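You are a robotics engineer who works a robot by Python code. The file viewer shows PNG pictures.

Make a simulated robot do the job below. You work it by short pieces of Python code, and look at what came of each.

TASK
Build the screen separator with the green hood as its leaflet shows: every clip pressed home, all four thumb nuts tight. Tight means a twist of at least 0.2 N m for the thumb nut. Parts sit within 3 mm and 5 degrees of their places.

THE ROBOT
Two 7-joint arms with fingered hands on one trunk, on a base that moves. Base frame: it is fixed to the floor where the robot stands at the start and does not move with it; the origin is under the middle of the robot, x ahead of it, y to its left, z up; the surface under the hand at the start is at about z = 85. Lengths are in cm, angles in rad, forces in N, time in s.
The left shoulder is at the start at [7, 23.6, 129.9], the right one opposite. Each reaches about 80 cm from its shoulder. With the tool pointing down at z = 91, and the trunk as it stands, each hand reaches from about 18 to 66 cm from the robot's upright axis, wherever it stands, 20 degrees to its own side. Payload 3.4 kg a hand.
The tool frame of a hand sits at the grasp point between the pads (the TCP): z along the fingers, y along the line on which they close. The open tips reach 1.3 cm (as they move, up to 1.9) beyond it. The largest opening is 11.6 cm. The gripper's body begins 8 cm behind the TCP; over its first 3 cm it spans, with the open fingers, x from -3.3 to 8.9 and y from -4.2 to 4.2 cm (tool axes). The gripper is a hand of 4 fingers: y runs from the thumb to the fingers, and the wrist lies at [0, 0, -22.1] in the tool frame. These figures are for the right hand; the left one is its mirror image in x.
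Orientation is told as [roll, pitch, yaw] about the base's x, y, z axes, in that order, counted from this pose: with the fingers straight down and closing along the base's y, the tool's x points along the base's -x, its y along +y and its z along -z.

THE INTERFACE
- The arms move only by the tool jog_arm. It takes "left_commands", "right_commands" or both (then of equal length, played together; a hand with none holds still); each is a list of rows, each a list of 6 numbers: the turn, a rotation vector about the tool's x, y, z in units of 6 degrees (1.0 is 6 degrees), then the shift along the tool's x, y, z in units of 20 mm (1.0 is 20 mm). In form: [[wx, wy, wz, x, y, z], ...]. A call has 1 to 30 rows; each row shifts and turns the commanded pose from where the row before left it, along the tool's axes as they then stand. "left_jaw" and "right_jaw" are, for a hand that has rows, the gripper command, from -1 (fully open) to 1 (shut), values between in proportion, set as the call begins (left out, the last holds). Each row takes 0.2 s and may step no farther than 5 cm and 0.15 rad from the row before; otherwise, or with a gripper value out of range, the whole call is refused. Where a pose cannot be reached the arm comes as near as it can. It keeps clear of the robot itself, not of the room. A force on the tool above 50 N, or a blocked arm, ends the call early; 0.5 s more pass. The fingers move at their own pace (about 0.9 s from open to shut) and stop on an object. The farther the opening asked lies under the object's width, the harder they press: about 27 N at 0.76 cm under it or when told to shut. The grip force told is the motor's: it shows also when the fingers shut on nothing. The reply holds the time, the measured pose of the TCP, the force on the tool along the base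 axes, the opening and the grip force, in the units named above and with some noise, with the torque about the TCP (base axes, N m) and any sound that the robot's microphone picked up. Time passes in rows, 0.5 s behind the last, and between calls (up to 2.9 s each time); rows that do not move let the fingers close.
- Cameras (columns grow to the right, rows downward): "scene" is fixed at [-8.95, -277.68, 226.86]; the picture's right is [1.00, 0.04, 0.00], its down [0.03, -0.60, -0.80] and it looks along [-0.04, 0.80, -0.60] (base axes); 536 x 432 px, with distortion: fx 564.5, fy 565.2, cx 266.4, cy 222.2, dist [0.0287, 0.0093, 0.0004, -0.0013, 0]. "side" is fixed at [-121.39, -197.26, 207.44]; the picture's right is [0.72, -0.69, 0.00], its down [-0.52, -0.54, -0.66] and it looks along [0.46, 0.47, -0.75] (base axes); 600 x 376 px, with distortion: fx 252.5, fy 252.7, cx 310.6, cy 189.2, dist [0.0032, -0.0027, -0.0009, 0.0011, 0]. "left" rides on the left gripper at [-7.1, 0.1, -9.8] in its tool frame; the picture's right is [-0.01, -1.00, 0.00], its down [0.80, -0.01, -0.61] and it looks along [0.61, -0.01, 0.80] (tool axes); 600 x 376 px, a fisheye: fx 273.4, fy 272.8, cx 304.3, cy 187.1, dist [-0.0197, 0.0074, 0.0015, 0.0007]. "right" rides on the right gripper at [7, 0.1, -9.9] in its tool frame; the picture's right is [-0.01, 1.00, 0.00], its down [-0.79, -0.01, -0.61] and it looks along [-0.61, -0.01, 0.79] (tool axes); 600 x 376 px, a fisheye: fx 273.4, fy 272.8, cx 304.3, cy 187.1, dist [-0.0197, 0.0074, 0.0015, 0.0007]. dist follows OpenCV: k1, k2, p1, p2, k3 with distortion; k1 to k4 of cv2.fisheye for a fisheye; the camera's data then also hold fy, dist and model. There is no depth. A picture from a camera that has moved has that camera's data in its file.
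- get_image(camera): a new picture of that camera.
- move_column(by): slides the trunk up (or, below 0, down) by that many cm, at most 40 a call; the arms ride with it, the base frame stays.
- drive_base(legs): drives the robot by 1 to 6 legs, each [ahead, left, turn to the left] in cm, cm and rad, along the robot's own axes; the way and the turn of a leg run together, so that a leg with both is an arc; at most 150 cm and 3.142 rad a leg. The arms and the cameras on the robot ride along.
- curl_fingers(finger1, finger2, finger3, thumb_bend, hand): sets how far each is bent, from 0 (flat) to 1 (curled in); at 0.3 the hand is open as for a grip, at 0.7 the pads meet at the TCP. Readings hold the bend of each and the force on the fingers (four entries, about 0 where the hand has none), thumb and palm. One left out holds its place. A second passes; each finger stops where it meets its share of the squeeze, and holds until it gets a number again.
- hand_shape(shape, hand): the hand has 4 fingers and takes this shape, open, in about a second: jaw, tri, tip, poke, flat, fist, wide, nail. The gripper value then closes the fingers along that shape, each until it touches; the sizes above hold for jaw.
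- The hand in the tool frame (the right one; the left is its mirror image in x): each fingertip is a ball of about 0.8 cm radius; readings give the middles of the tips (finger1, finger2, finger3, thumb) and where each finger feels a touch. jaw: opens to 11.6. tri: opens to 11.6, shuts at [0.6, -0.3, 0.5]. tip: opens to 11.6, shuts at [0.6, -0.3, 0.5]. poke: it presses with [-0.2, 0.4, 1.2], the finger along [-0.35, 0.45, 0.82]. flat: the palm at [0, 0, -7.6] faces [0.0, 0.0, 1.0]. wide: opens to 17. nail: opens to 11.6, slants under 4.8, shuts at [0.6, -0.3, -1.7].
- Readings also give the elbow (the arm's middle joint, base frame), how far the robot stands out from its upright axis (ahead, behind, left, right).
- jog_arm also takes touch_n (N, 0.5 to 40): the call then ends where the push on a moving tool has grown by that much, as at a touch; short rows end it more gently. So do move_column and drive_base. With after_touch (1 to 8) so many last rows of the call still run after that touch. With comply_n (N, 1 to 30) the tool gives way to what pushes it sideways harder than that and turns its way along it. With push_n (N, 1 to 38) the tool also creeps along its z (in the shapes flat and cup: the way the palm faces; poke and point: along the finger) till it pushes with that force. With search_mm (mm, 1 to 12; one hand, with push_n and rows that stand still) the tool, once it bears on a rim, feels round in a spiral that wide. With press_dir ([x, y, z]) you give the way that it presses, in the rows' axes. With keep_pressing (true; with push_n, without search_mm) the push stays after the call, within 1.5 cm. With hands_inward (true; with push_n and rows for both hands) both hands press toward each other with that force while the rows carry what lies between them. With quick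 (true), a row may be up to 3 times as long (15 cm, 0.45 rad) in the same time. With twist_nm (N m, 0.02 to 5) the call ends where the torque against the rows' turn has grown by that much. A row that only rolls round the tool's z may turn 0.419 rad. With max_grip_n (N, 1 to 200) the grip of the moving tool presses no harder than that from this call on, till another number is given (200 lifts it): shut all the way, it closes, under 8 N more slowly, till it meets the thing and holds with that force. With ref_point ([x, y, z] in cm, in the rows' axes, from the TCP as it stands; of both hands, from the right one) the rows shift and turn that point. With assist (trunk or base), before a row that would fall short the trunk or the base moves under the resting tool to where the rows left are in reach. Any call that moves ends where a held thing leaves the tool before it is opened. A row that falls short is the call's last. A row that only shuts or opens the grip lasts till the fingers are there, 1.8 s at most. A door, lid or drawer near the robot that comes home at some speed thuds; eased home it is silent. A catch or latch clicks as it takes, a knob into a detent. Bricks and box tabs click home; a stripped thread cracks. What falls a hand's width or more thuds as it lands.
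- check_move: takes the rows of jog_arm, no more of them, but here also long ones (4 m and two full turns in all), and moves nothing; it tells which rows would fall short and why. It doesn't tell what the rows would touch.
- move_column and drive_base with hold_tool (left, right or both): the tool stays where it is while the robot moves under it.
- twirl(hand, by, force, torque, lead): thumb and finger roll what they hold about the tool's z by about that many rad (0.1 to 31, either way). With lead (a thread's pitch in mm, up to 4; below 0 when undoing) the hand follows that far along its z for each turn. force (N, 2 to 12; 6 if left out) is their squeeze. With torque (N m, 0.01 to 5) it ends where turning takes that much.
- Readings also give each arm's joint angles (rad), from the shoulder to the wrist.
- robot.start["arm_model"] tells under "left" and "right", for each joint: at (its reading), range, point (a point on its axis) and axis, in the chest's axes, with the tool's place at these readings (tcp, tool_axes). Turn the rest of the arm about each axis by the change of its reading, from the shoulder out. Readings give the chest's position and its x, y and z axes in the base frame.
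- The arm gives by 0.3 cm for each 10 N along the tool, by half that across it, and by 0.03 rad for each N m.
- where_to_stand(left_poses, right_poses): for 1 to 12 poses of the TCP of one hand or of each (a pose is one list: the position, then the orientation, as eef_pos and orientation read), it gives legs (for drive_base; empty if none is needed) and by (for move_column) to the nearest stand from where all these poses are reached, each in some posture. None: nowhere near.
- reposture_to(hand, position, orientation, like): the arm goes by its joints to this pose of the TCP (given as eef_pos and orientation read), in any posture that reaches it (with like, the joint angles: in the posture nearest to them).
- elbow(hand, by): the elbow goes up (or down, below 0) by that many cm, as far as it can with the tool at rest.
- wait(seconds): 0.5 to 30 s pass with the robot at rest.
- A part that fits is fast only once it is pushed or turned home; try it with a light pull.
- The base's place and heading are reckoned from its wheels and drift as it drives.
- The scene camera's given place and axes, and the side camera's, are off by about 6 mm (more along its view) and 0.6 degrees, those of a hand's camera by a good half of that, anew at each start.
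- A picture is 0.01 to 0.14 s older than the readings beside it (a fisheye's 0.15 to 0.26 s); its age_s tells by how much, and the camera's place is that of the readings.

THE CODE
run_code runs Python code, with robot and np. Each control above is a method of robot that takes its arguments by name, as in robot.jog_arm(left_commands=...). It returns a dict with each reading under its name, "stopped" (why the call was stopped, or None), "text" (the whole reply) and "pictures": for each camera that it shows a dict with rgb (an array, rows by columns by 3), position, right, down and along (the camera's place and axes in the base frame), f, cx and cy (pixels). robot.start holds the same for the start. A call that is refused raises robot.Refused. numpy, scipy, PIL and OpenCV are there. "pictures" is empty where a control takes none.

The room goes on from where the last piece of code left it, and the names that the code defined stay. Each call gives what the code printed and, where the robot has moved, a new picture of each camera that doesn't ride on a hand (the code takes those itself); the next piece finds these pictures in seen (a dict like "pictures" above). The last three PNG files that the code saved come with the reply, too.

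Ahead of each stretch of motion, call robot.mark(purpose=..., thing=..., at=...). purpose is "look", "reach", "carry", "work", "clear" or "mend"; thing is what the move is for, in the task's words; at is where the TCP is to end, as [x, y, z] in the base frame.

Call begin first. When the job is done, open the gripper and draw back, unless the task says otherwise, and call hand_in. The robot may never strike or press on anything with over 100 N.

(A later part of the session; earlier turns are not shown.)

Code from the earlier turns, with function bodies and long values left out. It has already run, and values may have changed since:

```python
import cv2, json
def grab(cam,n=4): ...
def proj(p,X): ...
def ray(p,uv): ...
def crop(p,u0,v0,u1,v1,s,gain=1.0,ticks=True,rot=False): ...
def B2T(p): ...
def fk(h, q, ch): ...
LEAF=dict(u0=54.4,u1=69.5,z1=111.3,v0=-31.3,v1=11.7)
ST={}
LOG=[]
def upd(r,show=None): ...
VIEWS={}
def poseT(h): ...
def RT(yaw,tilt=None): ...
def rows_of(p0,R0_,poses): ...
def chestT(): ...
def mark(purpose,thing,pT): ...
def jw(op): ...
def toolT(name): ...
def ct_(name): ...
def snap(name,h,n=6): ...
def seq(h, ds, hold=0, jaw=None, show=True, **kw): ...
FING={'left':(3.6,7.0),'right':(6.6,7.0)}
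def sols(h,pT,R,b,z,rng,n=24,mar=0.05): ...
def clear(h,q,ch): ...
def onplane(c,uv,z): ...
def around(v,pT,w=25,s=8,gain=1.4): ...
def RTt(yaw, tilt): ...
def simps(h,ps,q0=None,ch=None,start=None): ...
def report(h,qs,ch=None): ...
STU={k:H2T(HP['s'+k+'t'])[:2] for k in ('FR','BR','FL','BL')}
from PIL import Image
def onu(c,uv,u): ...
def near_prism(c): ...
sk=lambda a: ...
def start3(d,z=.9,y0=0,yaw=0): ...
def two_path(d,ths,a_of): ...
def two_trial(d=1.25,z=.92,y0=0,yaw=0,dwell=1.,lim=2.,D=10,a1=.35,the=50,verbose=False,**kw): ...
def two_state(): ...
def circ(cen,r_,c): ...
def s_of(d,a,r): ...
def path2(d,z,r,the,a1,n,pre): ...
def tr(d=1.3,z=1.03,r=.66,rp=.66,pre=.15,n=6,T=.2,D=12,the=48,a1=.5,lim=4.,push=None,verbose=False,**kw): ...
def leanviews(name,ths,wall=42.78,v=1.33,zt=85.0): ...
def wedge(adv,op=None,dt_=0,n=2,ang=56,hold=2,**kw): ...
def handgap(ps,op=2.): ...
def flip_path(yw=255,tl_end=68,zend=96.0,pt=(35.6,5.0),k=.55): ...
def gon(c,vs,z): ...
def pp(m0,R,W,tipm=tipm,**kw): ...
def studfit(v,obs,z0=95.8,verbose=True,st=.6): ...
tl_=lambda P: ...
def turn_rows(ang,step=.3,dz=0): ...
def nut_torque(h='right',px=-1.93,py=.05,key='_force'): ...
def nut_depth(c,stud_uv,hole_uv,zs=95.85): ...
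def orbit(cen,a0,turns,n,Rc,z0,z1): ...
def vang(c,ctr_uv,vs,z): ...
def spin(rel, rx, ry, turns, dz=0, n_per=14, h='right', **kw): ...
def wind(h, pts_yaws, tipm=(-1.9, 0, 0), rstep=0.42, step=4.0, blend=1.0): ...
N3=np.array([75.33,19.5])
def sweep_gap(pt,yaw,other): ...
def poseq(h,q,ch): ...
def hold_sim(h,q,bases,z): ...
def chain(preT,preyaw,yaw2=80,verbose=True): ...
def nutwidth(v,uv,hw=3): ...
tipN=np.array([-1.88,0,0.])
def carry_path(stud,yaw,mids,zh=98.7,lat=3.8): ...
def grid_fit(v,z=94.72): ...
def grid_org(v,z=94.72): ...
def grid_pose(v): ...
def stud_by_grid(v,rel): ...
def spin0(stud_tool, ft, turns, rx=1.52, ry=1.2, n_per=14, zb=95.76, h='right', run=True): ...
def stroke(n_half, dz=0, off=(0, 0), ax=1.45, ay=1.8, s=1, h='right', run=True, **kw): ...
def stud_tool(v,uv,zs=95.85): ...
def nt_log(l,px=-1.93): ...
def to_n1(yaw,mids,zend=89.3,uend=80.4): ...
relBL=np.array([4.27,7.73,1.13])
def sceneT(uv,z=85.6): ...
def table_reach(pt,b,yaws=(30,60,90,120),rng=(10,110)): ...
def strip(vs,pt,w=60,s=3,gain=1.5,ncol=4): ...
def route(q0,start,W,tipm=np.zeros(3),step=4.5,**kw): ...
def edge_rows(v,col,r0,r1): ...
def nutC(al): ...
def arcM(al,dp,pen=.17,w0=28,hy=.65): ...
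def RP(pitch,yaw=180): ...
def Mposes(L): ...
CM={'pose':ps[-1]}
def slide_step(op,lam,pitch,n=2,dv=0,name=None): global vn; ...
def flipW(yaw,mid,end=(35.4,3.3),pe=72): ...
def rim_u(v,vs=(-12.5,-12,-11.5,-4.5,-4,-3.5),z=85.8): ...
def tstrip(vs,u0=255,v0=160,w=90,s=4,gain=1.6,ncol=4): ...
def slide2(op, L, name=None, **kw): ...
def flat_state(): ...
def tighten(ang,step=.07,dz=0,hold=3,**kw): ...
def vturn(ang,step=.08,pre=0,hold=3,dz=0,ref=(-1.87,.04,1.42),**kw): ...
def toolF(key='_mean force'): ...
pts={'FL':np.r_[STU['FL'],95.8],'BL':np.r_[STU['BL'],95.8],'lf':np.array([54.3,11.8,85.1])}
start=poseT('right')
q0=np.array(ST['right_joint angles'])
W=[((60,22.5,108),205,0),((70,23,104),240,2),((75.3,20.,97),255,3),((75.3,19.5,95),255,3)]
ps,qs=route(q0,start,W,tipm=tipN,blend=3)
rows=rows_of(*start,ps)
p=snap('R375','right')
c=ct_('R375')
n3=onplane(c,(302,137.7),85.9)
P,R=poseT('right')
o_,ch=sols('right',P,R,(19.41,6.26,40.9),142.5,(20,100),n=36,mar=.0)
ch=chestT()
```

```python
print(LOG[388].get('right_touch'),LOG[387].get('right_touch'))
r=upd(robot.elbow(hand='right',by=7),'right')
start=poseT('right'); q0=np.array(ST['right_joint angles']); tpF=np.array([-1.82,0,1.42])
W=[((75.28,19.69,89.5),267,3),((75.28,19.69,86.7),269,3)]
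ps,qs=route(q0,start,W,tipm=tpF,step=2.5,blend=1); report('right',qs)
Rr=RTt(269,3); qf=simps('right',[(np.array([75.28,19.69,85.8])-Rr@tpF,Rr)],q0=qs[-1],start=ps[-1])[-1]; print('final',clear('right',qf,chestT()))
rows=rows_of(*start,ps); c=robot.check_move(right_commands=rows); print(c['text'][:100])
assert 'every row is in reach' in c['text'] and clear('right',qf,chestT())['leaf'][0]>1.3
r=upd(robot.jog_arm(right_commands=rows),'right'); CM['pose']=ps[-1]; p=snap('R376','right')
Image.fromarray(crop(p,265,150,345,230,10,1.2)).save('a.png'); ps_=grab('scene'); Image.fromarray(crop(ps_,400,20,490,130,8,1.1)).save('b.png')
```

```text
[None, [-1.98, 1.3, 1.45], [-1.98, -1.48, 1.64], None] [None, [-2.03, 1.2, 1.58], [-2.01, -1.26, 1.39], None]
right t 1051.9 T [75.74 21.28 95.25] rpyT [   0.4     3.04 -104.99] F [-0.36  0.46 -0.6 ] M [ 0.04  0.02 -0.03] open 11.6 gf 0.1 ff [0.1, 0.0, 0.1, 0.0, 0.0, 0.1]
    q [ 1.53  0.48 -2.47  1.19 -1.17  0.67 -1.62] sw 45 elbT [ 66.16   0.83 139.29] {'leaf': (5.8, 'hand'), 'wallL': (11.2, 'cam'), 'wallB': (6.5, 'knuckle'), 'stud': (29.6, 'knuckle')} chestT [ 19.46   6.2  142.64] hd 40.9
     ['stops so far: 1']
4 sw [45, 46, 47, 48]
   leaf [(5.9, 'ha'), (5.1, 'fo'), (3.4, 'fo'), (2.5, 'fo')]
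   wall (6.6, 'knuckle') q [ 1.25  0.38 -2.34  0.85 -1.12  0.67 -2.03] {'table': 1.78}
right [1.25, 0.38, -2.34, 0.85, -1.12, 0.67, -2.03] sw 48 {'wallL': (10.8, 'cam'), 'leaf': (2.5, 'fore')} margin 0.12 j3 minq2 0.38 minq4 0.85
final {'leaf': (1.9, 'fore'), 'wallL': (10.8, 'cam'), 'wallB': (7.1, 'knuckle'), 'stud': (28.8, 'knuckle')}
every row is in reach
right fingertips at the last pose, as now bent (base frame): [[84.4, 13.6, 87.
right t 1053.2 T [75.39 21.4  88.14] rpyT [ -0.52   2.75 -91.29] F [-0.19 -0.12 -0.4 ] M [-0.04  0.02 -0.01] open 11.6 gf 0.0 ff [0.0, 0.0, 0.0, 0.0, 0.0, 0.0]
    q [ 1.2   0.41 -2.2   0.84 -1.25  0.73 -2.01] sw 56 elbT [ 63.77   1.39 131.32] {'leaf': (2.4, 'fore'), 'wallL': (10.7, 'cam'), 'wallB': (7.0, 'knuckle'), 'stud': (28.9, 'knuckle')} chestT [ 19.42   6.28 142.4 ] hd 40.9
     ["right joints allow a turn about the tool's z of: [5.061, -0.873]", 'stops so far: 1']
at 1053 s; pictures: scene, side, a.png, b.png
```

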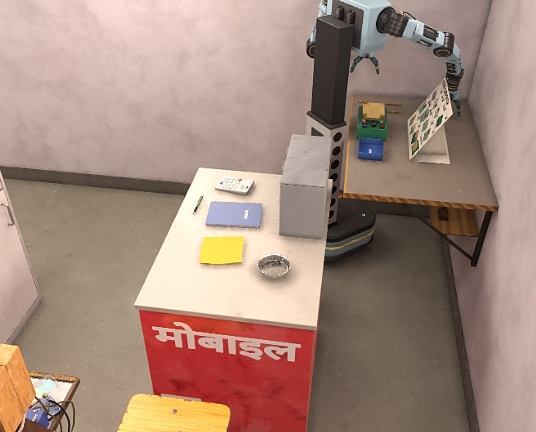

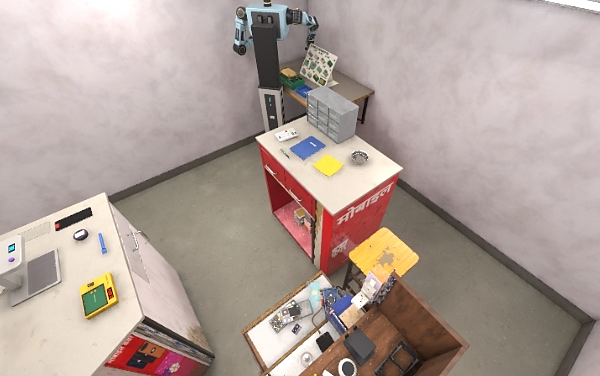

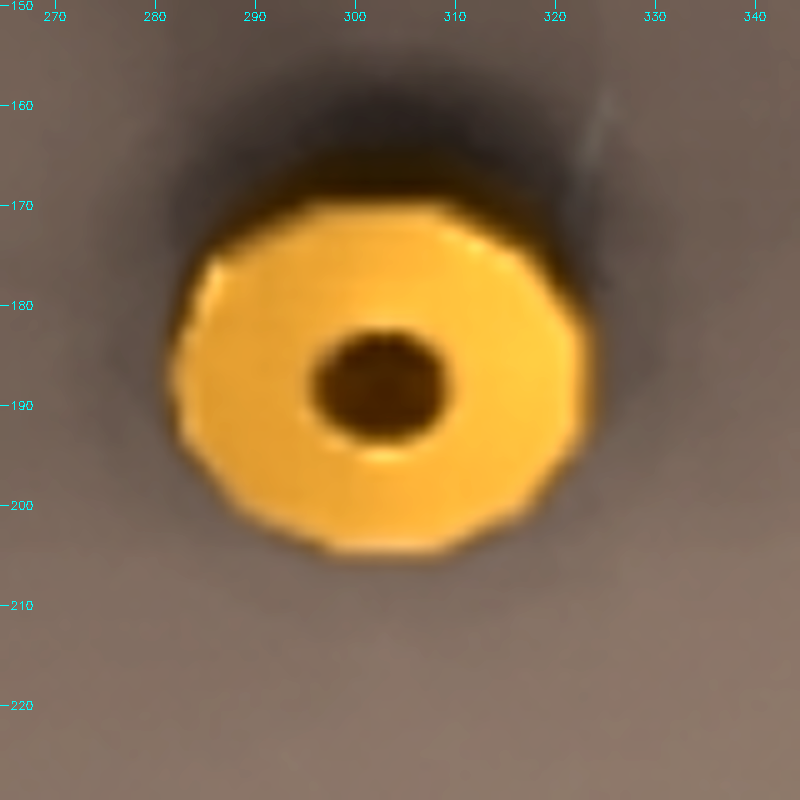

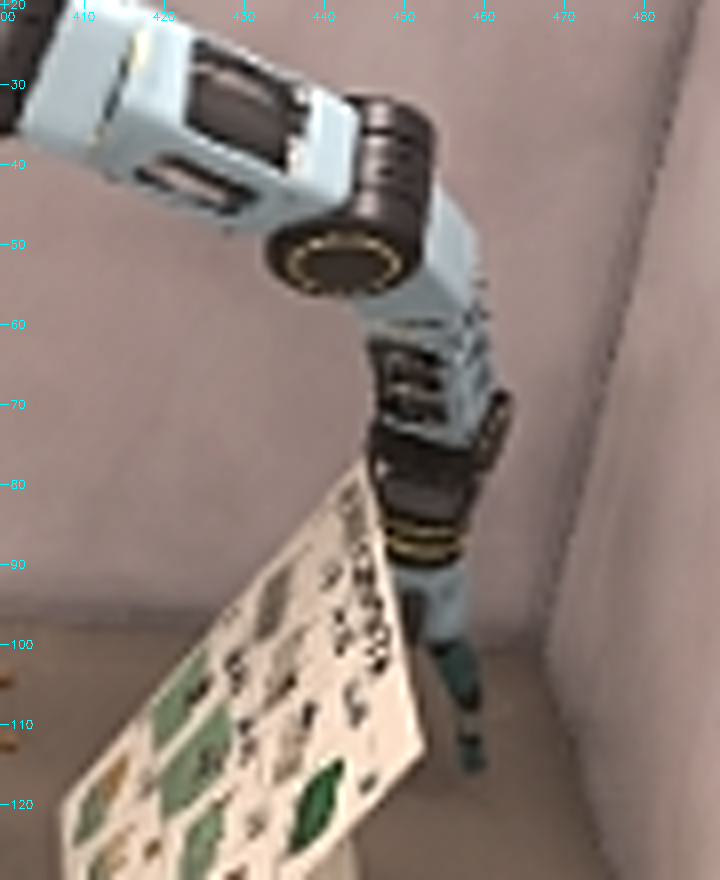

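```python
c=ct_('R376')
for z in (85.8,85.9,86.0): print(z,onplane(c,(302.7,188.2),z).round(2),onplane(ct_('R375'),(302,137.7),z).round(2),stud_tool('R376',(302.7,188.2),z))
vang(c,(302.7,188.2),[(295.5,170.2),(309,170.3),(317.5,175.3),(323.2,183),(323,193),(317.5,200.5),(309,204.8),(297.5,204.8),(288,200),(282.3,193),(286,175.3)],85.9)
def nutw(v,uv,half=1.5):
    g=VIEWS[v]['p']['rgb'].astype(np.float32); y=int(round(uv[1])); row=g[y-2:y+2].mean(0); sat=(row[:,0]-row[:,2])/(row[:,0]+5); x0=int(uv[0]); out=[]
    for sgn in (-1,1):
        xs=x0+sgn*np.arange(14,32); pr=sat[xs]; th=(pr[:3].mean()+pr[-3:].mean())/2; k=np.where(pr>th)[0].max(); out.append(xs[k]+sgn*(pr[k]-th)/(pr[k]-pr[k+1]))
    c=ct_(v); P,R=toolT(v); ang=np.arccos(ray(c,(out[0],uv[1]))@ray(c,(out[1],uv[1]))/np.linalg.norm(ray(c,(out[0],uv[1])))/np.linalg.norm(ray(c,(out[1],uv[1]))))
    d=1.17/np.tan(ang/2); rr=ray(c,uv); X=c['position']+rr/np.linalg.norm(rr)*d; print(v,np.round(out,1),'w %.1f'%(out[1]-out[0]),(R.T@(X-P)).round(2),X.round(2),P.round(2))
nutw('R265',(303.5,201.8)); nutw('R376',(302.7,188.2)); nutw('R375',(302,137.7))
for k in ('R264','R298','R299','R300','R301'):
    if k in VIEWS: print(k,toolT(k)[0].round(2))
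```

```text
85.8 [75.39 19.75 85.8 ] [75.27 19.65 85.8 ] [-1.8  -0.02  2.35]
85.9 [75.39 19.82 85.9 ] [75.28 19.69 85.9 ] [-1.72 -0.02  2.25]
86.0 [75.39 19.89 86.  ] [75.29 19.73 86.  ] [-1.65 -0.02  2.16]
[16. 12. 15. 16. 12. 13. 16. 14. 13. 15. 15.] [1.2  1.19 1.14 1.16 1.16 1.18 1.21 1.19 1.16 1.17 1.21]
R265 [280.6 326.5] w 45.9 [-1.66  0.02  1.04] [ 79.16 -26.37  86.23] [ 79.39 -28.01  87.27]
R376 [280.8 324.8] w 43.9 [-1.51 -0.02  1.97] [75.4  20.03 86.19] [75.47 21.43 88.24]
R375 [285.2 319. ] w 33.8 [-1.27 -0.07  7.39] [75.49 20.47 87.72] [75.74 21.32 95.17]
R264 [ 79.39 -27.81  87.56]
R298 [32.49 -3.6  96.18]
R299 [32.85 -4.36 96.75]
R300 [32.85 -5.22 96.74]
R301 [32.74 -5.4  96.77]
at 1053 s; pictures: none, as the robot has not moved
```

```python
r=upd(robot.jog_arm(right_commands=[[0,0,0,.04/2,0,.6/2],[0,0,0,.02/2,0,.38/2]]),'right'); p=snap('R377','right')
Image.fromarray(tstrip(['R265','R371','R377'],ncol=3,s=6,gain=1.)).save('a.png')
```

```text
right t 1054.0 T [75.54 21.61 87.34] rpyT [ -0.4    2.75 -91.29] F [-0.46 -0.36  0.  ] M [ 0.01 -0.01 -0.03] open 11.6 gf 0.1 ff [0.0, 0.0, 0.1, 0.1, 0.0, 0.1]
    q [ 1.16  0.38 -2.18  0.77 -1.23  0.73 -2.05] sw 56 elbT [ 63.     2.05 130.38] {'leaf': (1.6, 'fore'), 'wallL': (10.5, 'cam'), 'wallB': (6.9, 'knuckle'), 'stud': (29.0, 'knuckle')} chestT [ 19.42   6.28 142.4 ] hd 40.9
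     ["right joints allow a turn about the tool's z of: [5.061, -0.873]", 'stops so far: 1']
at 1054 s; pictures: scene, side, a.png
```

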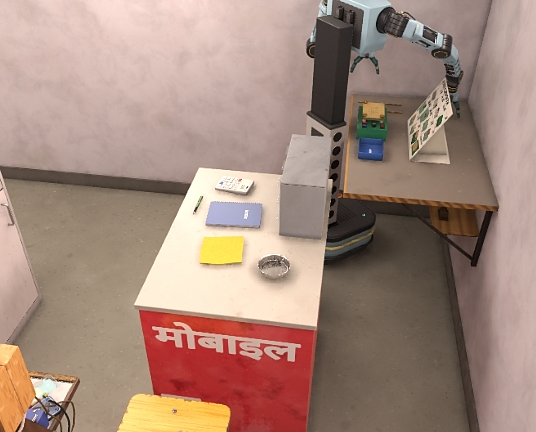

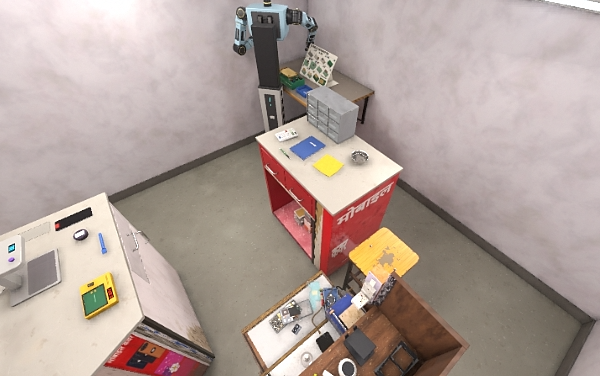

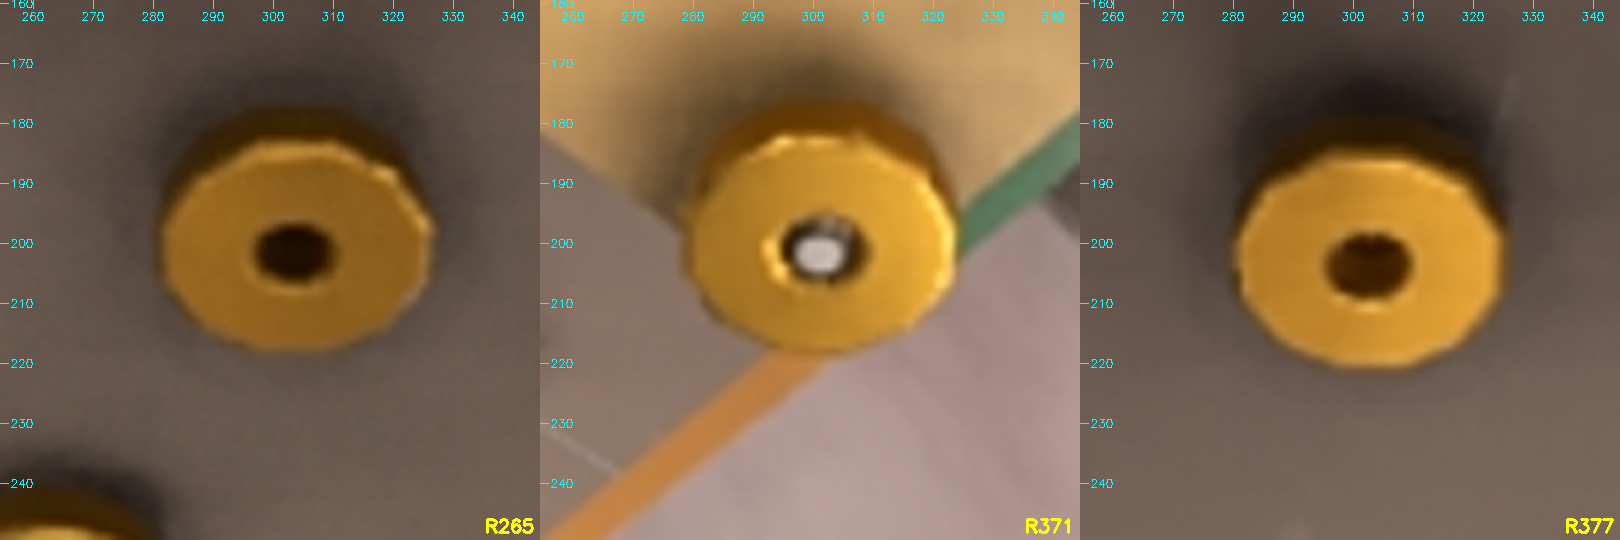

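```python
nutw('R265',(303.5,201.8)); nutw('R377',(302.8,203.8)); print(stud_tool('R377',(302.8,203.8),85.85),stud_tool('R377',(302.8,203.8),85.75), toolT('R377')[0])
def lumw(v,uv):
    g=VIEWS[v]['p']['rgb'].astype(np.float32); y=int(round(uv[1])); row=g[y-2:y+2].mean(0); pr0=row[:,0]-row[:,2]; x0=int(uv[0]); out=[]
    for sgn in (-1,1):
        xs=x0+sgn*np.arange(16,30); pr=pr0[xs]; th=(pr[:3].mean()+pr[-3:].mean())/2; k=np.where(pr>th)[0].max(); out.append(xs[k]+sgn*(pr[k]-th)/(pr[k]-pr[k+1]))
    return np.round(out,2),round(out[1]-out[0],2)
for k,uv in (('R265',(303.5,201.8)),('R377',(302.8,203.8)),('R376',(302.7,188.2))): print(k,lumw(k,uv))
```

```text
R265 [280.6 326.5] w 45.9 [-1.66  0.02  1.04] [ 79.16 -26.37  86.23] [ 79.39 -28.01  87.27]
R377 [279.6 326.2] w 46.6 [-1.61 -0.02  0.82] [75.42 20.05 86.41] [75.48 21.62 87.31]
[-2.07 -0.02  1.36] [-2.16 -0.02  1.45] [75.48 21.62 87.31]
R265 (array([281.6 , 326.21]), np.float64(44.6))
R377 (array([280.62, 324.89]), np.float64(44.27))
R376 (array([281.8 , 323.32]), np.float64(41.53))
at 1054 s; pictures: none, as the robot has not moved
```

```python
r=upd(robot.jog_arm(right_commands=[[0,0,0,-.18/2,-.0,.08/2]]),'right'); snap('R378','right')
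r=upd(robot.hand_shape(shape='flat',hand='right'),'right'); flat_state(); FING['right']=(3.2,5.9)
r=upd(robot.jog_arm(right_commands=[[0]*6]*3),'right'); flat_state(); print(ST['right_fingertips'])
Image.fromarray(tstrip(['R265','R377','R378'],ncol=3,s=6,gain=1.)).save('a.png')
```

```text
right t 1054.5 T [75.32 21.53 87.11] rpyT [ -0.29   2.98 -91.41] F [0.16 0.32 0.1 ] M [ 0.01  0.01 -0.03] open 11.6 gf 0.1 ff [0.0, 0.1, 0.1, 0.1, 0.0, 0.1]
    q [ 1.16  0.39 -2.18  0.77 -1.23  0.73 -2.05] sw 56 elbT [ 62.99   2.22 130.59] {'leaf': (1.5, 'fore'), 'wallL': (10.7, 'cam'), 'wallB': (6.9, 'knuckle'), 'stud': (29.0, 'knuckle')} chestT [ 19.42   6.28 142.4 ] hd 40.9
     ["right joints allow a turn about the tool's z of: [5.061, -0.873]", 'stops so far: 1']
right t 1055.4 T [75.5  21.49 87.23] rpyT [  0.     2.81 -91.41] F [ 1.15 -0.36  4.6 ] M [-0.11 -0.09  0.05] open 0.0 gf 0.0 ff [0.0, 6.9, 2.2, 0.0, 0.1, 0.0]
    q [ 1.17  0.39 -2.18  0.78 -1.24  0.73 -2.04] sw 56 elbT [ 62.94   1.95 130.78] {'leaf': (1.7, 'fore'), 'wallL': (10.7, 'cam'), 'wallB': (6.8, 'knuckle'), 'stud': (29.1, 'knuckle')} chestT [ 19.4    6.19 142.51] hd 40.9
     ['right_touch: [-, [-2.17, 2.06, 2.04], [-1.82, -1.11, 1.46], -]', 'stops so far: 1']
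tips [[-1.91, 2.01, 1.43], [-1.94, -1.66, 1.42]] touch [None, [-2.17, 2.06, 2.04], [-1.82, -1.11, 1.46], None]
right t 1056.6 T [75.63 21.52 87.21] rpyT [ -0.06   2.75 -91.35] F [0.05 0.41 5.1 ] M [-0.08 -0.09  0.04] open 0.0 gf 0.0 ff [0.0, 10.9, 7.3, 0.1, 0.0, 0.0]
    q [ 1.17  0.39 -2.18  0.78 -1.24  0.73 -2.04] sw 56 elbT [ 63.23   2.01 130.54] {'leaf': (1.7, 'fore'), 'wallL': (10.7, 'cam'), 'wallB': (8.4, 'knuckle'), 'stud': (30.4, 'knuckle')} chestT [ 19.42   6.22 142.5 ] hd 40.9
     ['left_mean force: [0.14, -0.1, -0.02]', 'right_mean force: [1.43, 0.35, 4.88]', 'right_touch: [-, [-2.03, 1.55, 1.76], [-1.81, -1.13, 1.41], -]', "right joints allow a turn about the tool's z of: [5.061, -0.873]", 'stops so far: 1']
tips [[-1.95, 1.87, 1.4], [-1.94, -1.66, 1.42]] touch [None, [-2.03, 1.55, 1.76], [-1.81, -1.13, 1.41], None]
[[1.94, 2.96, 1.45], [-1.95, 1.87, 1.4], [-1.94, -1.66, 1.42], [1.9, 1.86, 0.28]]
at 1057 s; pictures: scene, side, a.png
```

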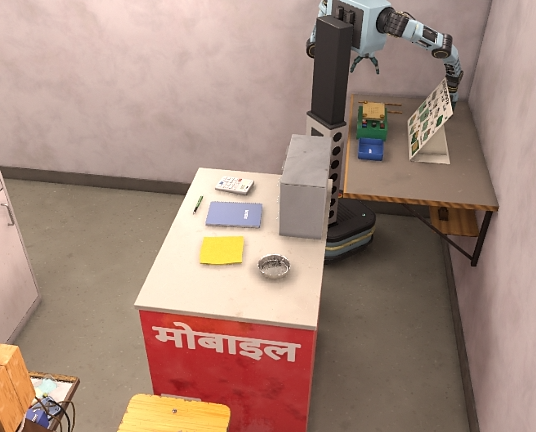

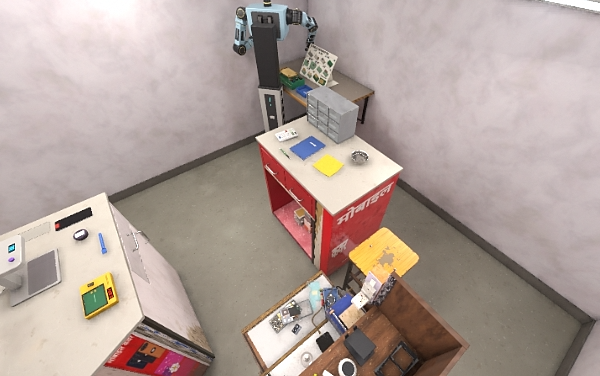

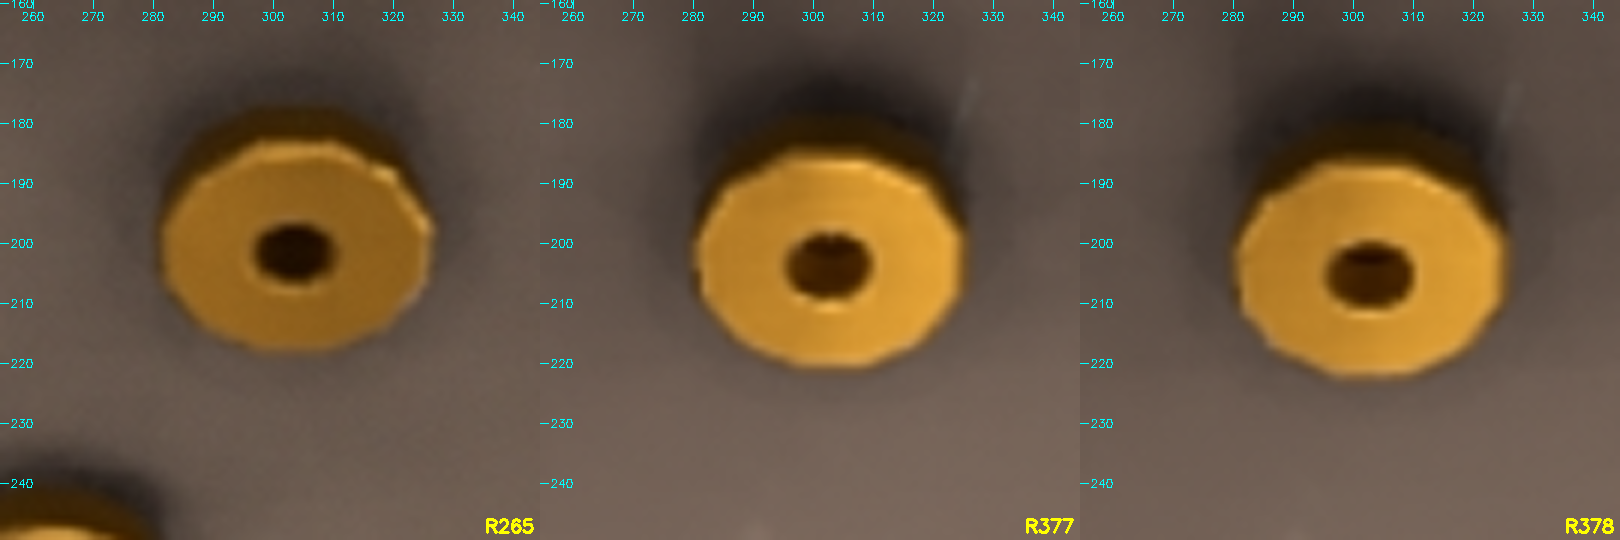

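```python
mark('carry','thumb nut',np.r_[STU['BL'],97.4]-RT(275)@tipN)
r=seq('right',[(0,0,.3),(0,0,.35)],hold=8); flat_state(); p=snap('R379','right')
Image.fromarray(tstrip(['R269','R378','R379'],u0=240,v0=140,w=130,ncol=3,s=4,gain=1.3)).save('a.png')
start=poseT('right'); q0=np.array(ST['right_joint angles']); tpF=np.array([-1.88,0,1.42]); m0=start[0]+start[1]@tpF; PT=2.75
for yb in (275,):
    Rf=RT(yb); end=np.r_[STU['BL'],97.25]+Rf[:,1]*3.6
    W=[(m0+[0,.5,9],269,PT),((68,23,101),270,PT),((55,20,101),272,PT),(end+Rf[:,1]*2.5+[0,1,1],yb,PT),(end,yb,PT)]
    psC,qsC=route(q0,start,W,tipm=tpF,step=3.2,blend=4); report('right',qsC); print(handgap(psC))
    W2=[(np.r_[STU['BL'],97.],yb,PT),(np.r_[STU['BL'],96.2],yb,PT),(np.r_[STU['BL'],96],yb-92,PT),(np.r_[STU['BL'],95.8],yb-185,PT)]
    ps2,qs2=route(qsC[-1],psC[-1],W2,tipm=tpF); report('right',qs2); print(handgap(ps2))
print(robot.check_move(right_commands=rows_of(*start,psC))['text'][:100])
```

```text
right t 1059.2 T [75.54 21.44 87.79] rpyT [ -0.29   3.09 -91.35] F [ 0.86  0.41 -0.5 ] M [ 0.03 -0.01  0.01] open 0.0 gf 0.1 ff [0.0, 18.5, 18.5, 0.0, 0.0, 0.0]
    q [ 1.19  0.41 -2.19  0.82 -1.25  0.73 -2.02] sw 56 elbT [ 63.66   1.87 131.11] {'leaf': (2.1, 'fore'), 'wallL': (10.8, 'cam'), 'wallB': (8.5, 'knuckle'), 'stud': (30.3, 'knuckle')} chestT [ 19.32   6.17 142.5 ] hd 40.9
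     ['left_mean force: [-0.08, -0.1, 0.07]', 'right_mean force: [0.18, -0.03, -0.04]', 'right_touch: [-, [-1.8, 0.9, 1.36], [-1.88, -1.29, 1.44], -]', "right joints allow a turn about the tool's z of: [5.061, -0.873]", 'stops so far: 1']
tips [[-1.83, 1.53, 1.46], [-1.92, -1.84, 1.41]] touch [None, [-1.8, 0.9, 1.36], [-1.88, -1.29, 1.44], None]
16 sw [56, 55, 56, 56, 57, 57, 57, 57, 57, 57, 58, 59, 61, 64, 68, 71]
   leaf [(3.2, 'fo'), (5.6, 'fo'), (6.3, 'ha'), (6.2, 'ha'), (6.5, 'ha'), (7.0, 'ha'), (7.7, 'ha'), (8.0, 'kn'), (7.8, 'kn'), (7.9, 'kn'), (8.3, 'kn'), (8.6, 'ti'), (9.2, 'ti'), (10.5, 'ti'), (12.1, 'ti'), (13.0, 'ti')]
   wall (8.6, 'knuckle') q [ 1.54  0.41 -2.45  2.32 -2.34  0.97 -0.35] {}
right [1.54, 0.41, -2.45, 2.32, -2.34, 0.97, -0.35] sw 71 {'wallL': (7.9, 'cam'), 'leaf': (3.2, 'fore')} margin 0.11 j3 minq2 0.41 minq4 0.91
8.4
25 sw [75, 80, 82, 85, 87, 89, 91, 93, 95, 98, 100, 101, 103, 105, 107, 109, 111, 113, 115, 117, 119, 120, 122, 124, 125]
   leaf [(14.8, 'ti'), (15.6, 'ti'), (15.4, 'ti'), (14.9, 'ti'), (14.6, 'ti'), (14.4, 'ti'), (14.2, 'ti'), (14.1, 'ti'), (14.1, 'ti'), (14.2, 'el'), (13.7, 'el'), (13.3, 'el'), (12.8, 'el'), (12.4, 'el'), (12.0, 'el'), (11.7, 'el'), (11.3, 'el'), (11.0, 'el'), (10.7, 'el'), (10.5, 'el'), (10.3, 'el'), (10.1, 'el'), (9.9, 'el'), (9.8, 'el'), (9.7, 'el')]
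   wall (18.8, 'elbow') q [ 0.66  0.76 -1.78  2.32 -2.59  1.52  2.41] {'gold': 1.29, 'sBL': 0.56}
right [0.66, 0.76, -1.78, 2.32, -2.59, 1.52, 2.41] sw 125 {'wallL': (19.7, 'cam'), 'leaf': (9.7, 'elbow')} margin 0.14 j3 minq2 0.33 minq4 2.30
7.3
every row is in reach
right fingertips at the last pose, as now bent (base frame): [[47.3, 9.6, 97.3
at 1059 s; pictures: scene, side, a.png
```

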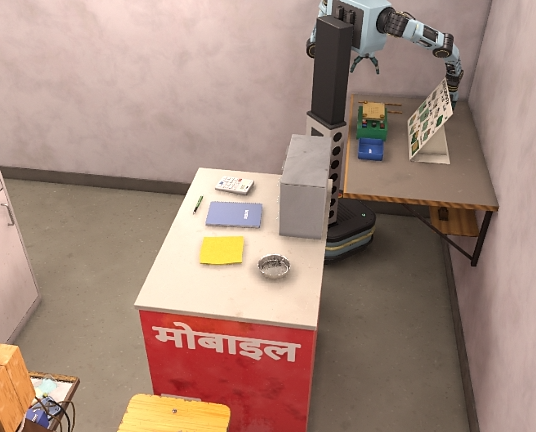

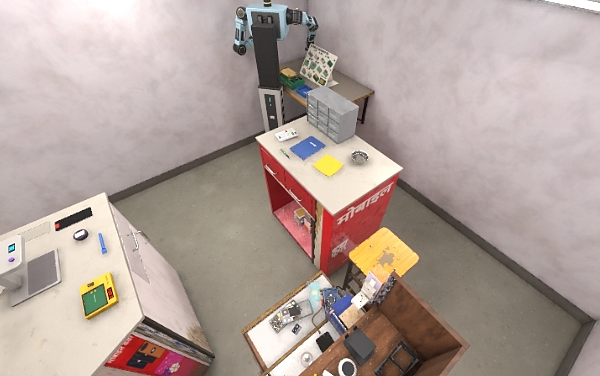

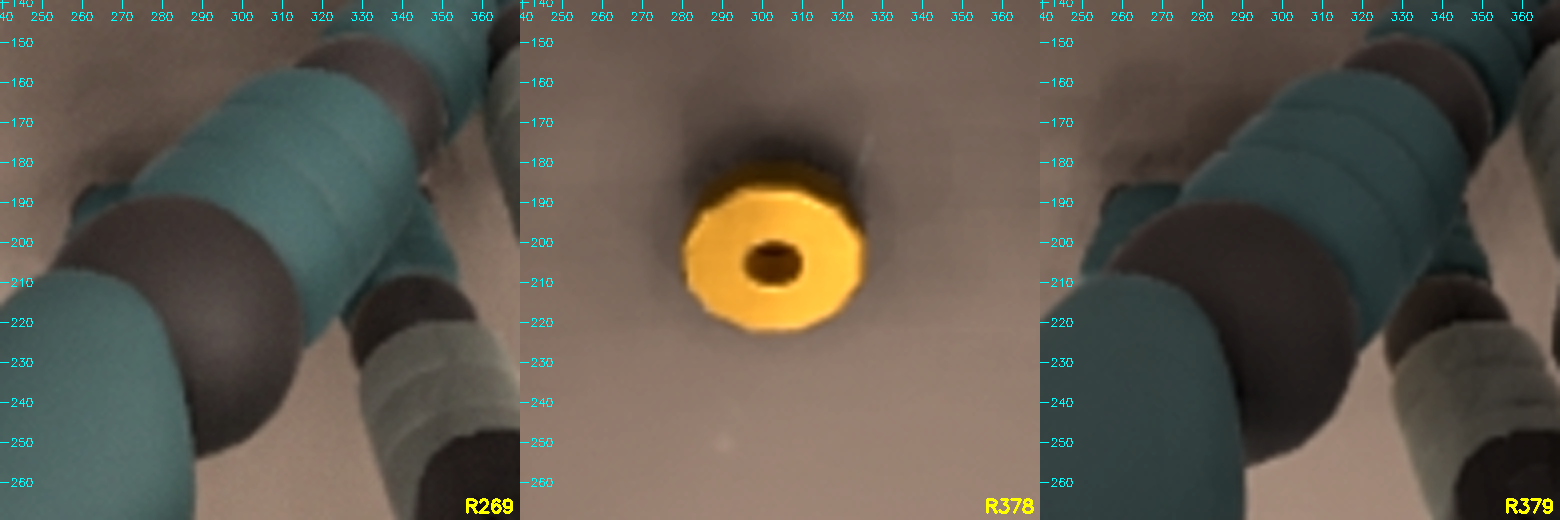

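```python
psC,qsC=route(q0,start,W,tipm=tpF,step=2.6,blend=4)
r=upd(robot.jog_arm(right_commands=rows_of(*start,psC)),'right'); CM['pose']=psC[-1]; flat_state(); p=snap('R380','right')
f=np.r_[STU['BL'],95.82]; print(proj(ct_('R380'),f))
try: print(stud_by_grid('R380',relBL),grid_pose('R380'))
except Exception as e: print('grid',e)
Image.fromarray(cv2.resize(p['rgb'],None,fx=2,fy=2)).save('b.png'); Image.fromarray(around('R380',f,20,14,1.)).save('a.png')
```

```text
20 sw [56, 55, 56, 56, 56, 57, 57, 57, 57, 57, 57, 57, 58, 58, 59, 61, 63, 65, 69, 71]
   leaf [(2.9, 'fo'), (4.9, 'fo'), (6.3, 'ha'), (6.3, 'ha'), (6.2, 'ha'), (6.5, 'ha'), (6.8, 'ha'), (7.3, 'ha'), (7.8, 'ha'), (8.0, 'kn'), (7.8, 'kn'), (7.8, 'kn'), (8.0, 'kn'), (8.3, 'kn'), (8.6, 'ti'), (9.0, 'ti'), (9.8, 'ti'), (11.0, 'ti'), (12.3, 'ti'), (13.0, 'ti')]
   wall (8.5, 'knuckle') q [ 1.54  0.42 -2.45  2.32 -2.34  0.97 -0.35] {}
right t 1064.0 T [42.96 12.38 98.84] rpyT [  0.17   2.81 -84.99] F [ 0.95  0.42 -0.8 ] M [-0.    0.01  0.01] open 0.0 gf 0.0 ff [0.0, 23.3, 23.2, 0.0, 0.0, 0.0]
    q [ 1.34  0.59 -2.29  2.31 -2.4   1.12 -0.52] sw 85 elbT [ 65.99  -2.31 135.45] {'leaf': (12.8, 'tip'), 'wallL': (19.8, 'cam'), 'wallB': (17.5, 'elbow'), 'stud': (1.7, 'tip')} chestT [ 19.48   6.25 142.74] hd 40.9
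     ['right_touch: [-, [-1.82, 1.08, 1.43], [-1.89, -1.17, 1.36], -]', "right joints allow a turn about the tool's z of: [4.363, -2.793]", 'stops so far: 1']
tips [[-1.9, 1.65, 1.36], [-1.93, -1.6, 1.44]] touch [None, [-1.82, 1.08, 1.43], [-1.89, -1.17, 1.36], None]
[242.54 182.47]
[-1.74 -3.53  2.91] (array([35.22,  2.88, 94.69]), -0.24)
at 1064 s; pictures: scene, side, b.png, a.png
```

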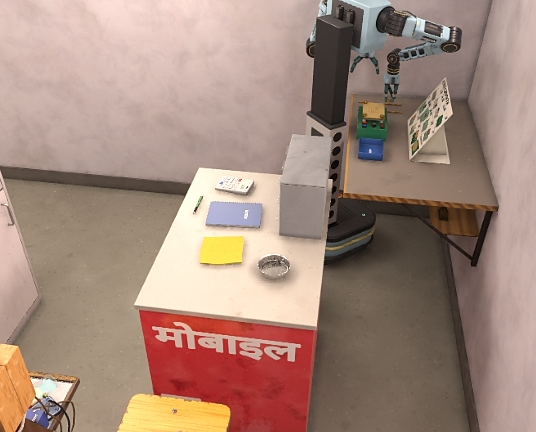

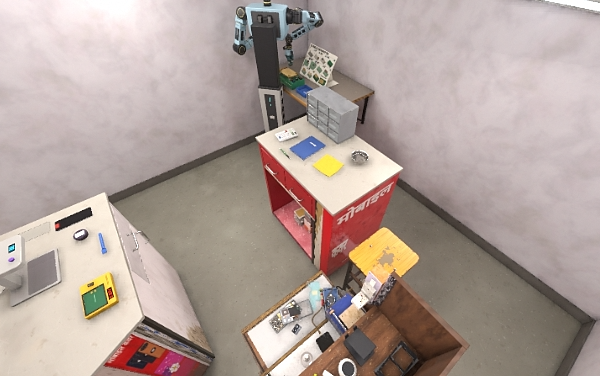

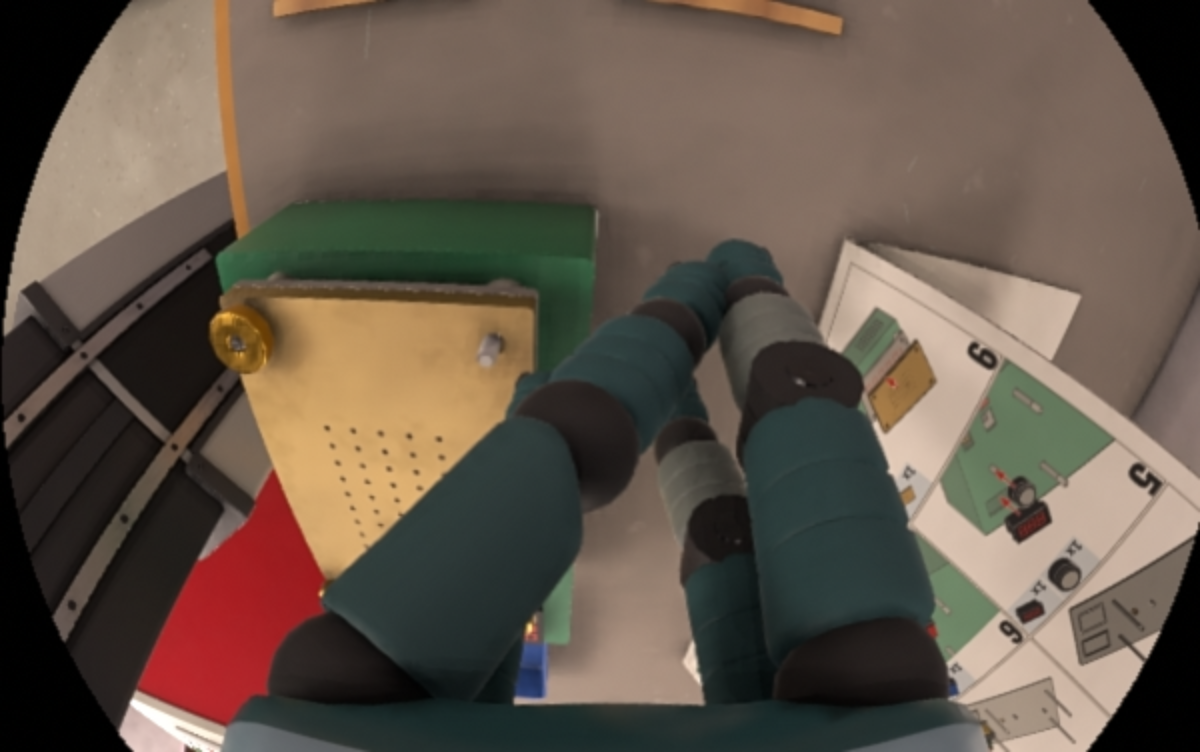

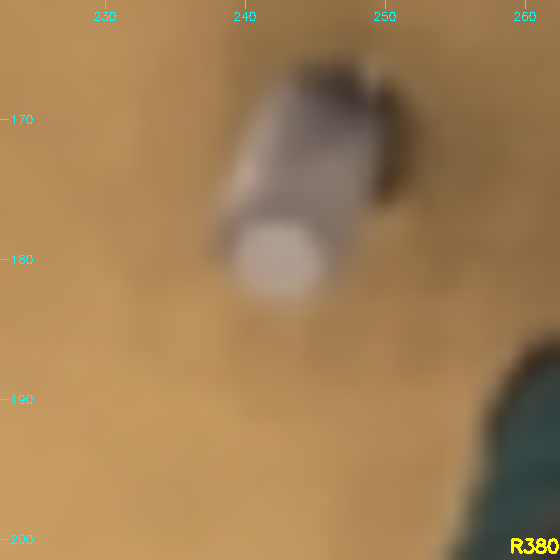

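```python
P,R=toolT('R380'); Sw=onplane(ct_('R380'),(242.3,180.0),95.82); Nw=P+R@np.array([-1.88,-.04,1.42]); d=Sw-Nw; print(Sw,Nw,stud_tool('R380',(242.3,180),95.82),d)
dh=np.r_[d[:2],0]; down=np.array([0,0,-1.])
steps=[dh*.43,dh*.4+down*.1,dh*.17+down*.12,down*.05]+[down*.14]*7
rows=[[0,0,0]+(R.T@s_/2).tolist() for s_ in steps]
r=upd(robot.jog_arm(right_commands=rows,touch_n=3),'right'); flat_state(); p=snap('R381','right')
P,R=toolT('R381'); print(P+R@np.array([-1.88,-.04,1.42]))
Image.fromarray(tstrip(['R380','R381'],u0=240,v0=140,w=130,ncol=2,s=6,gain=1.2)).save('a.png')
```

```text
[39.6  10.67 95.82] [43.05 10.63 97.31] [-1.61 -3.47  2.91] [-3.45  0.04 -1.49]
right t 1067.8 T [39.38 12.45 97.41] rpyT [  0.17   2.81 -84.99] F [-1.35  0.33 -0.1 ] M [-0.01  0.04 -0.01] open 0.0 gf 0.0 ff [0.0, 23.2, 23.7, 0.0, 0.0, 0.0]
    q [ 1.24  0.48 -2.27  2.28 -2.46  1.18 -0.42] sw 93 elbT [ 64.75   0.04 132.41] {'leaf': (15.1, 'tip'), 'wallL': (19.7, 'cam'), 'wallB': (19.0, 'elbow'), 'stud': (2.3, 'tip')} chestT [ 19.43   6.27 142.74] hd 40.9
    STOPPED: stopped in row 11 (right hand): the force on the tool changed by as much as was asked; the commanded pose now lies on the row's line, as far along as the tool got
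     ['right_touch: [-, [-1.76, 1.05, 1.39], [-1.86, -1.12, 1.39], -]', "right joints allow a turn about the tool's z of: [4.189, -2.967]", 'stops so far: 1', "stopped in row 11 (right hand): the force on the tool changed by as much as was asked; the commanded pose now lies on the row's line, as far along as the tool got"]
tips [[-1.9, 1.65, 1.36], [-1.93, -1.6, 1.44]] touch [None, [-1.76, 1.05, 1.39], [-1.86, -1.12, 1.39], None]
[39.51 10.64 95.94]
at 1068 s; pictures: scene, side, a.png
```

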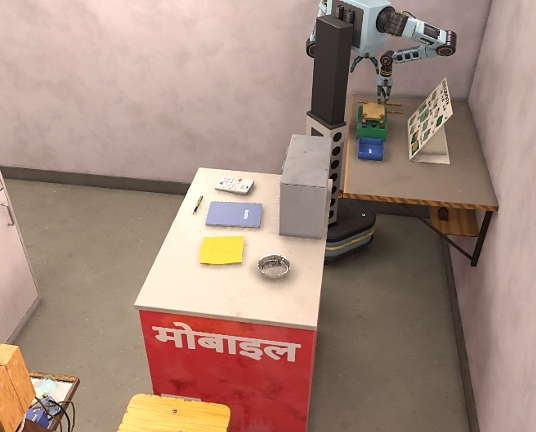

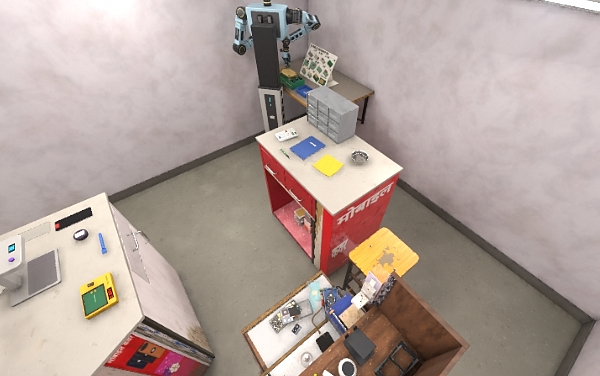

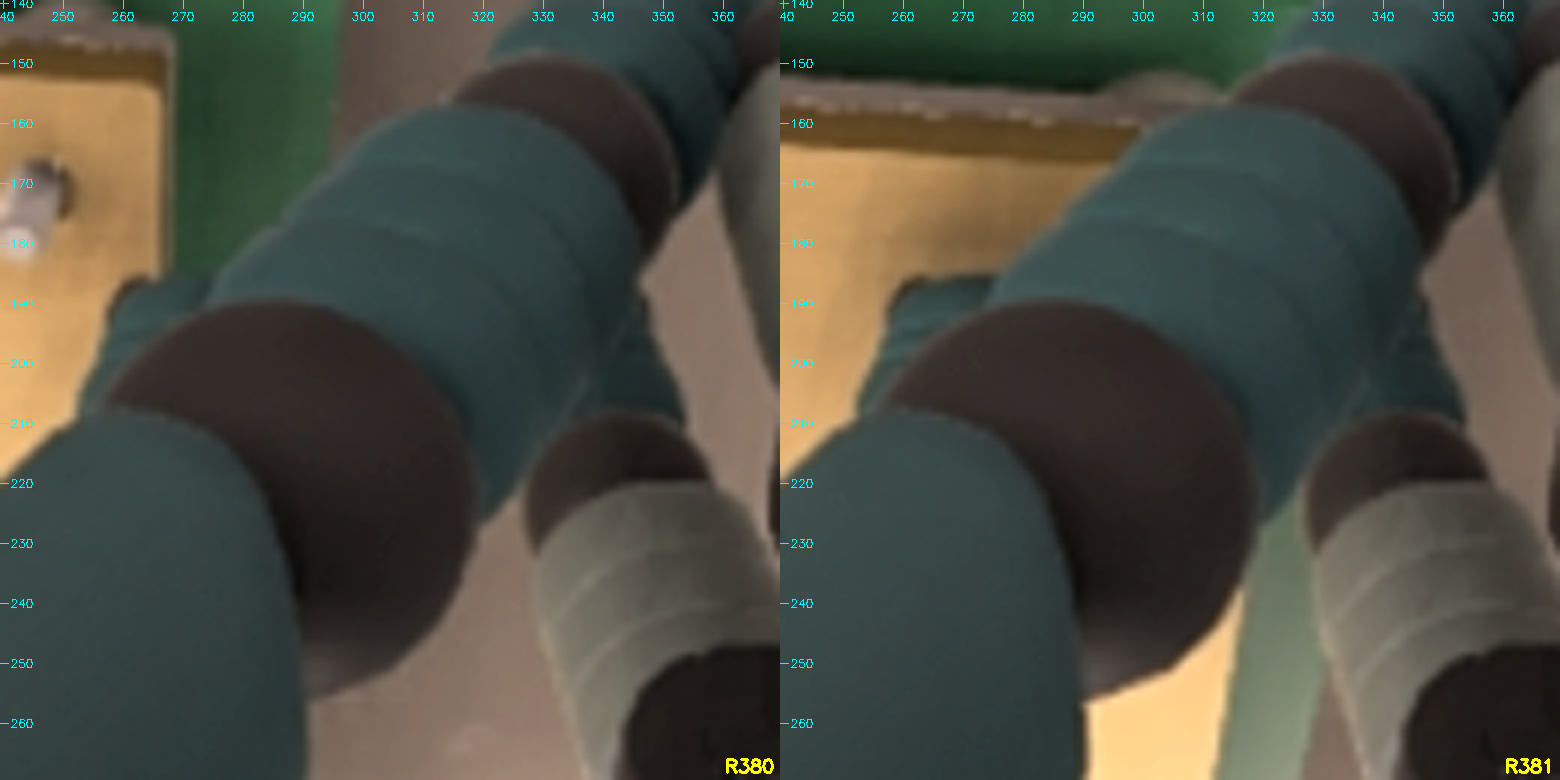

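```python
P,R=poseT('right'); mark('work','thumb nut',np.r_[STU['BL'],97.3]-RT(89)@tipN)
r=vturn(3.25,step=.146,hold=0,ref=(-1.86,-.03,1.42),push_n=3); snap('R382','right')
P,R=toolT('R382'); print(P+R@np.array([-1.88,-.04,1.42]))
```

```text
right t 1073.1 T [39.57  8.86 97.34] rpyT [ 0.    2.86 88.62] F [ 0.88 -3.01  3.2 ] M [ 0.01 -0.01  0.01] open 0.0 gf 0.0 ff [0.0, 23.4, 24.0, 0.0, 0.1, 0.0]
    q [ 0.39  0.77 -1.52  2.3  -2.69  1.59  2.26] sw 137 elbT [ 57.37 -14.47 122.42] {'leaf': (10.2, 'elbow'), 'wallL': (29.0, 'wrist'), 'wallB': (26.2, 'elbow'), 'stud': (2.1, 'tip')} chestT [ 19.39   6.1  142.71] hd 40.9
     ['right_touch: [-, [-1.92, 1.12, 1.37], [-1.88, -1.21, 1.45], -]', "right joints allow a turn about the tool's z of: [0.873, -6.109]", 'stops so far: 1']
tips [[-1.9, 1.65, 1.36], [-1.93, -1.6, 1.44]] touch [None, [-1.92, 1.12, 1.37], [-1.88, -1.21, 1.45], None]
torque 0.027 
[39.65 10.63 95.82]
at 1073 s; pictures: scene, side
```

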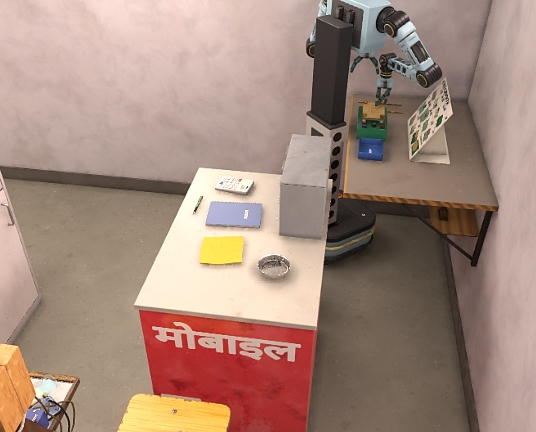

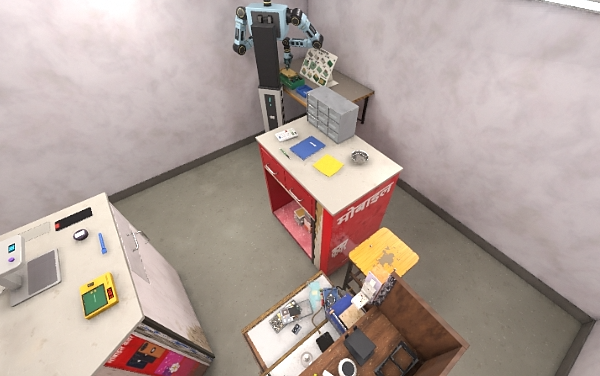

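```python
r=upd(robot.hand_shape(shape='jaw',hand='right'),'right'); FING['right']=(6.6,7.4); p=snap('R383','right')
start=poseT('right'); S_=np.array([39.6,10.62]); STU['BL']=S_
ps=wind('right',[((S_[0],S_[1],97.8),100),((S_[0],S_[1],97.9),185),((S_[0],S_[1],97.6),267),((S_[0],S_[1],97.2),275)],rstep=.4)
qs=simps('right',ps); report('right',qs); print(len(ps),handgap(ps,8))
mark('work','thumb nut',np.r_[S_,96.35]-RT(275)@tipN)
r=upd(robot.jog_arm(right_commands=rows_of(*start,ps),right_jaw=jw(2.7),quick=True),'right'); CM['pose']=ps[-1]; p=snap('R384','right'); flat_state()
Image.fromarray(np.hstack([crop(VIEWS[k]['p'],265,165,345,245,9,1.0) for k in ('R383','R384')])).save('a.png')
```

```text
right t 1074.0 T [39.5   8.91 97.3 ] rpyT [ 0.11  3.04 88.9 ] F [ 0.76 -0.41  0.1 ] M [-0.01 -0.02  0.  ] open 11.62 gf 0.1 ff [0.1, 0.1, 0.0, 0.1, 0.0, 0.1]
    q [ 0.39  0.76 -1.52  2.3  -2.69  1.59  2.26] sw 136 elbT [ 57.44 -14.53 122.76] {'leaf': (10.3, 'elbow'), 'wallL': (28.9, 'wrist'), 'wallB': (26.3, 'elbow'), 'stud': (2.1, 'tip')} chestT [ 19.32   6.12 142.81] hd 40.9
     ['stops so far: 1']
right [1.14, 0.51, -2.17, 2.23, -2.41, 1.26, -0.53] sw 99 {'wallL': (19.1, 'cam'), 'leaf': (10.4, 'elbow')} margin 0.15 j5 minq2 0.51 minq4 2.23
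10 6.4
right t 1077.3 T [39.58 12.59 97.18] rpyT [  0.11   0.29 -84.99] F [ 1.04 -0.27 -0.5 ] M [-0.    0.01  0.03] open 2.62 gf 0.0 ff [0.0, 0.1, 0.0, 0.1, 0.0, 0.1]
    q [ 1.14  0.51 -2.17  2.24 -2.42  1.26 -0.52] sw 99 elbT [ 64.48  -1.24 130.97] {'leaf': (12.0, 'tip'), 'wallL': (19.2, 'cam'), 'wallB': (19.5, 'elbow'), 'stud': (1.3, 'tip')} chestT [ 19.4    6.23 142.59] hd 40.9
     ["right joints allow a turn about the tool's z of: [4.189, -2.967]", 'stops so far: 1']
tips [[-1.84, 2.18, 0.49], [-1.92, -2.04, 0.35]] touch None
at 1077 s; pictures: scene, side, a.png
```

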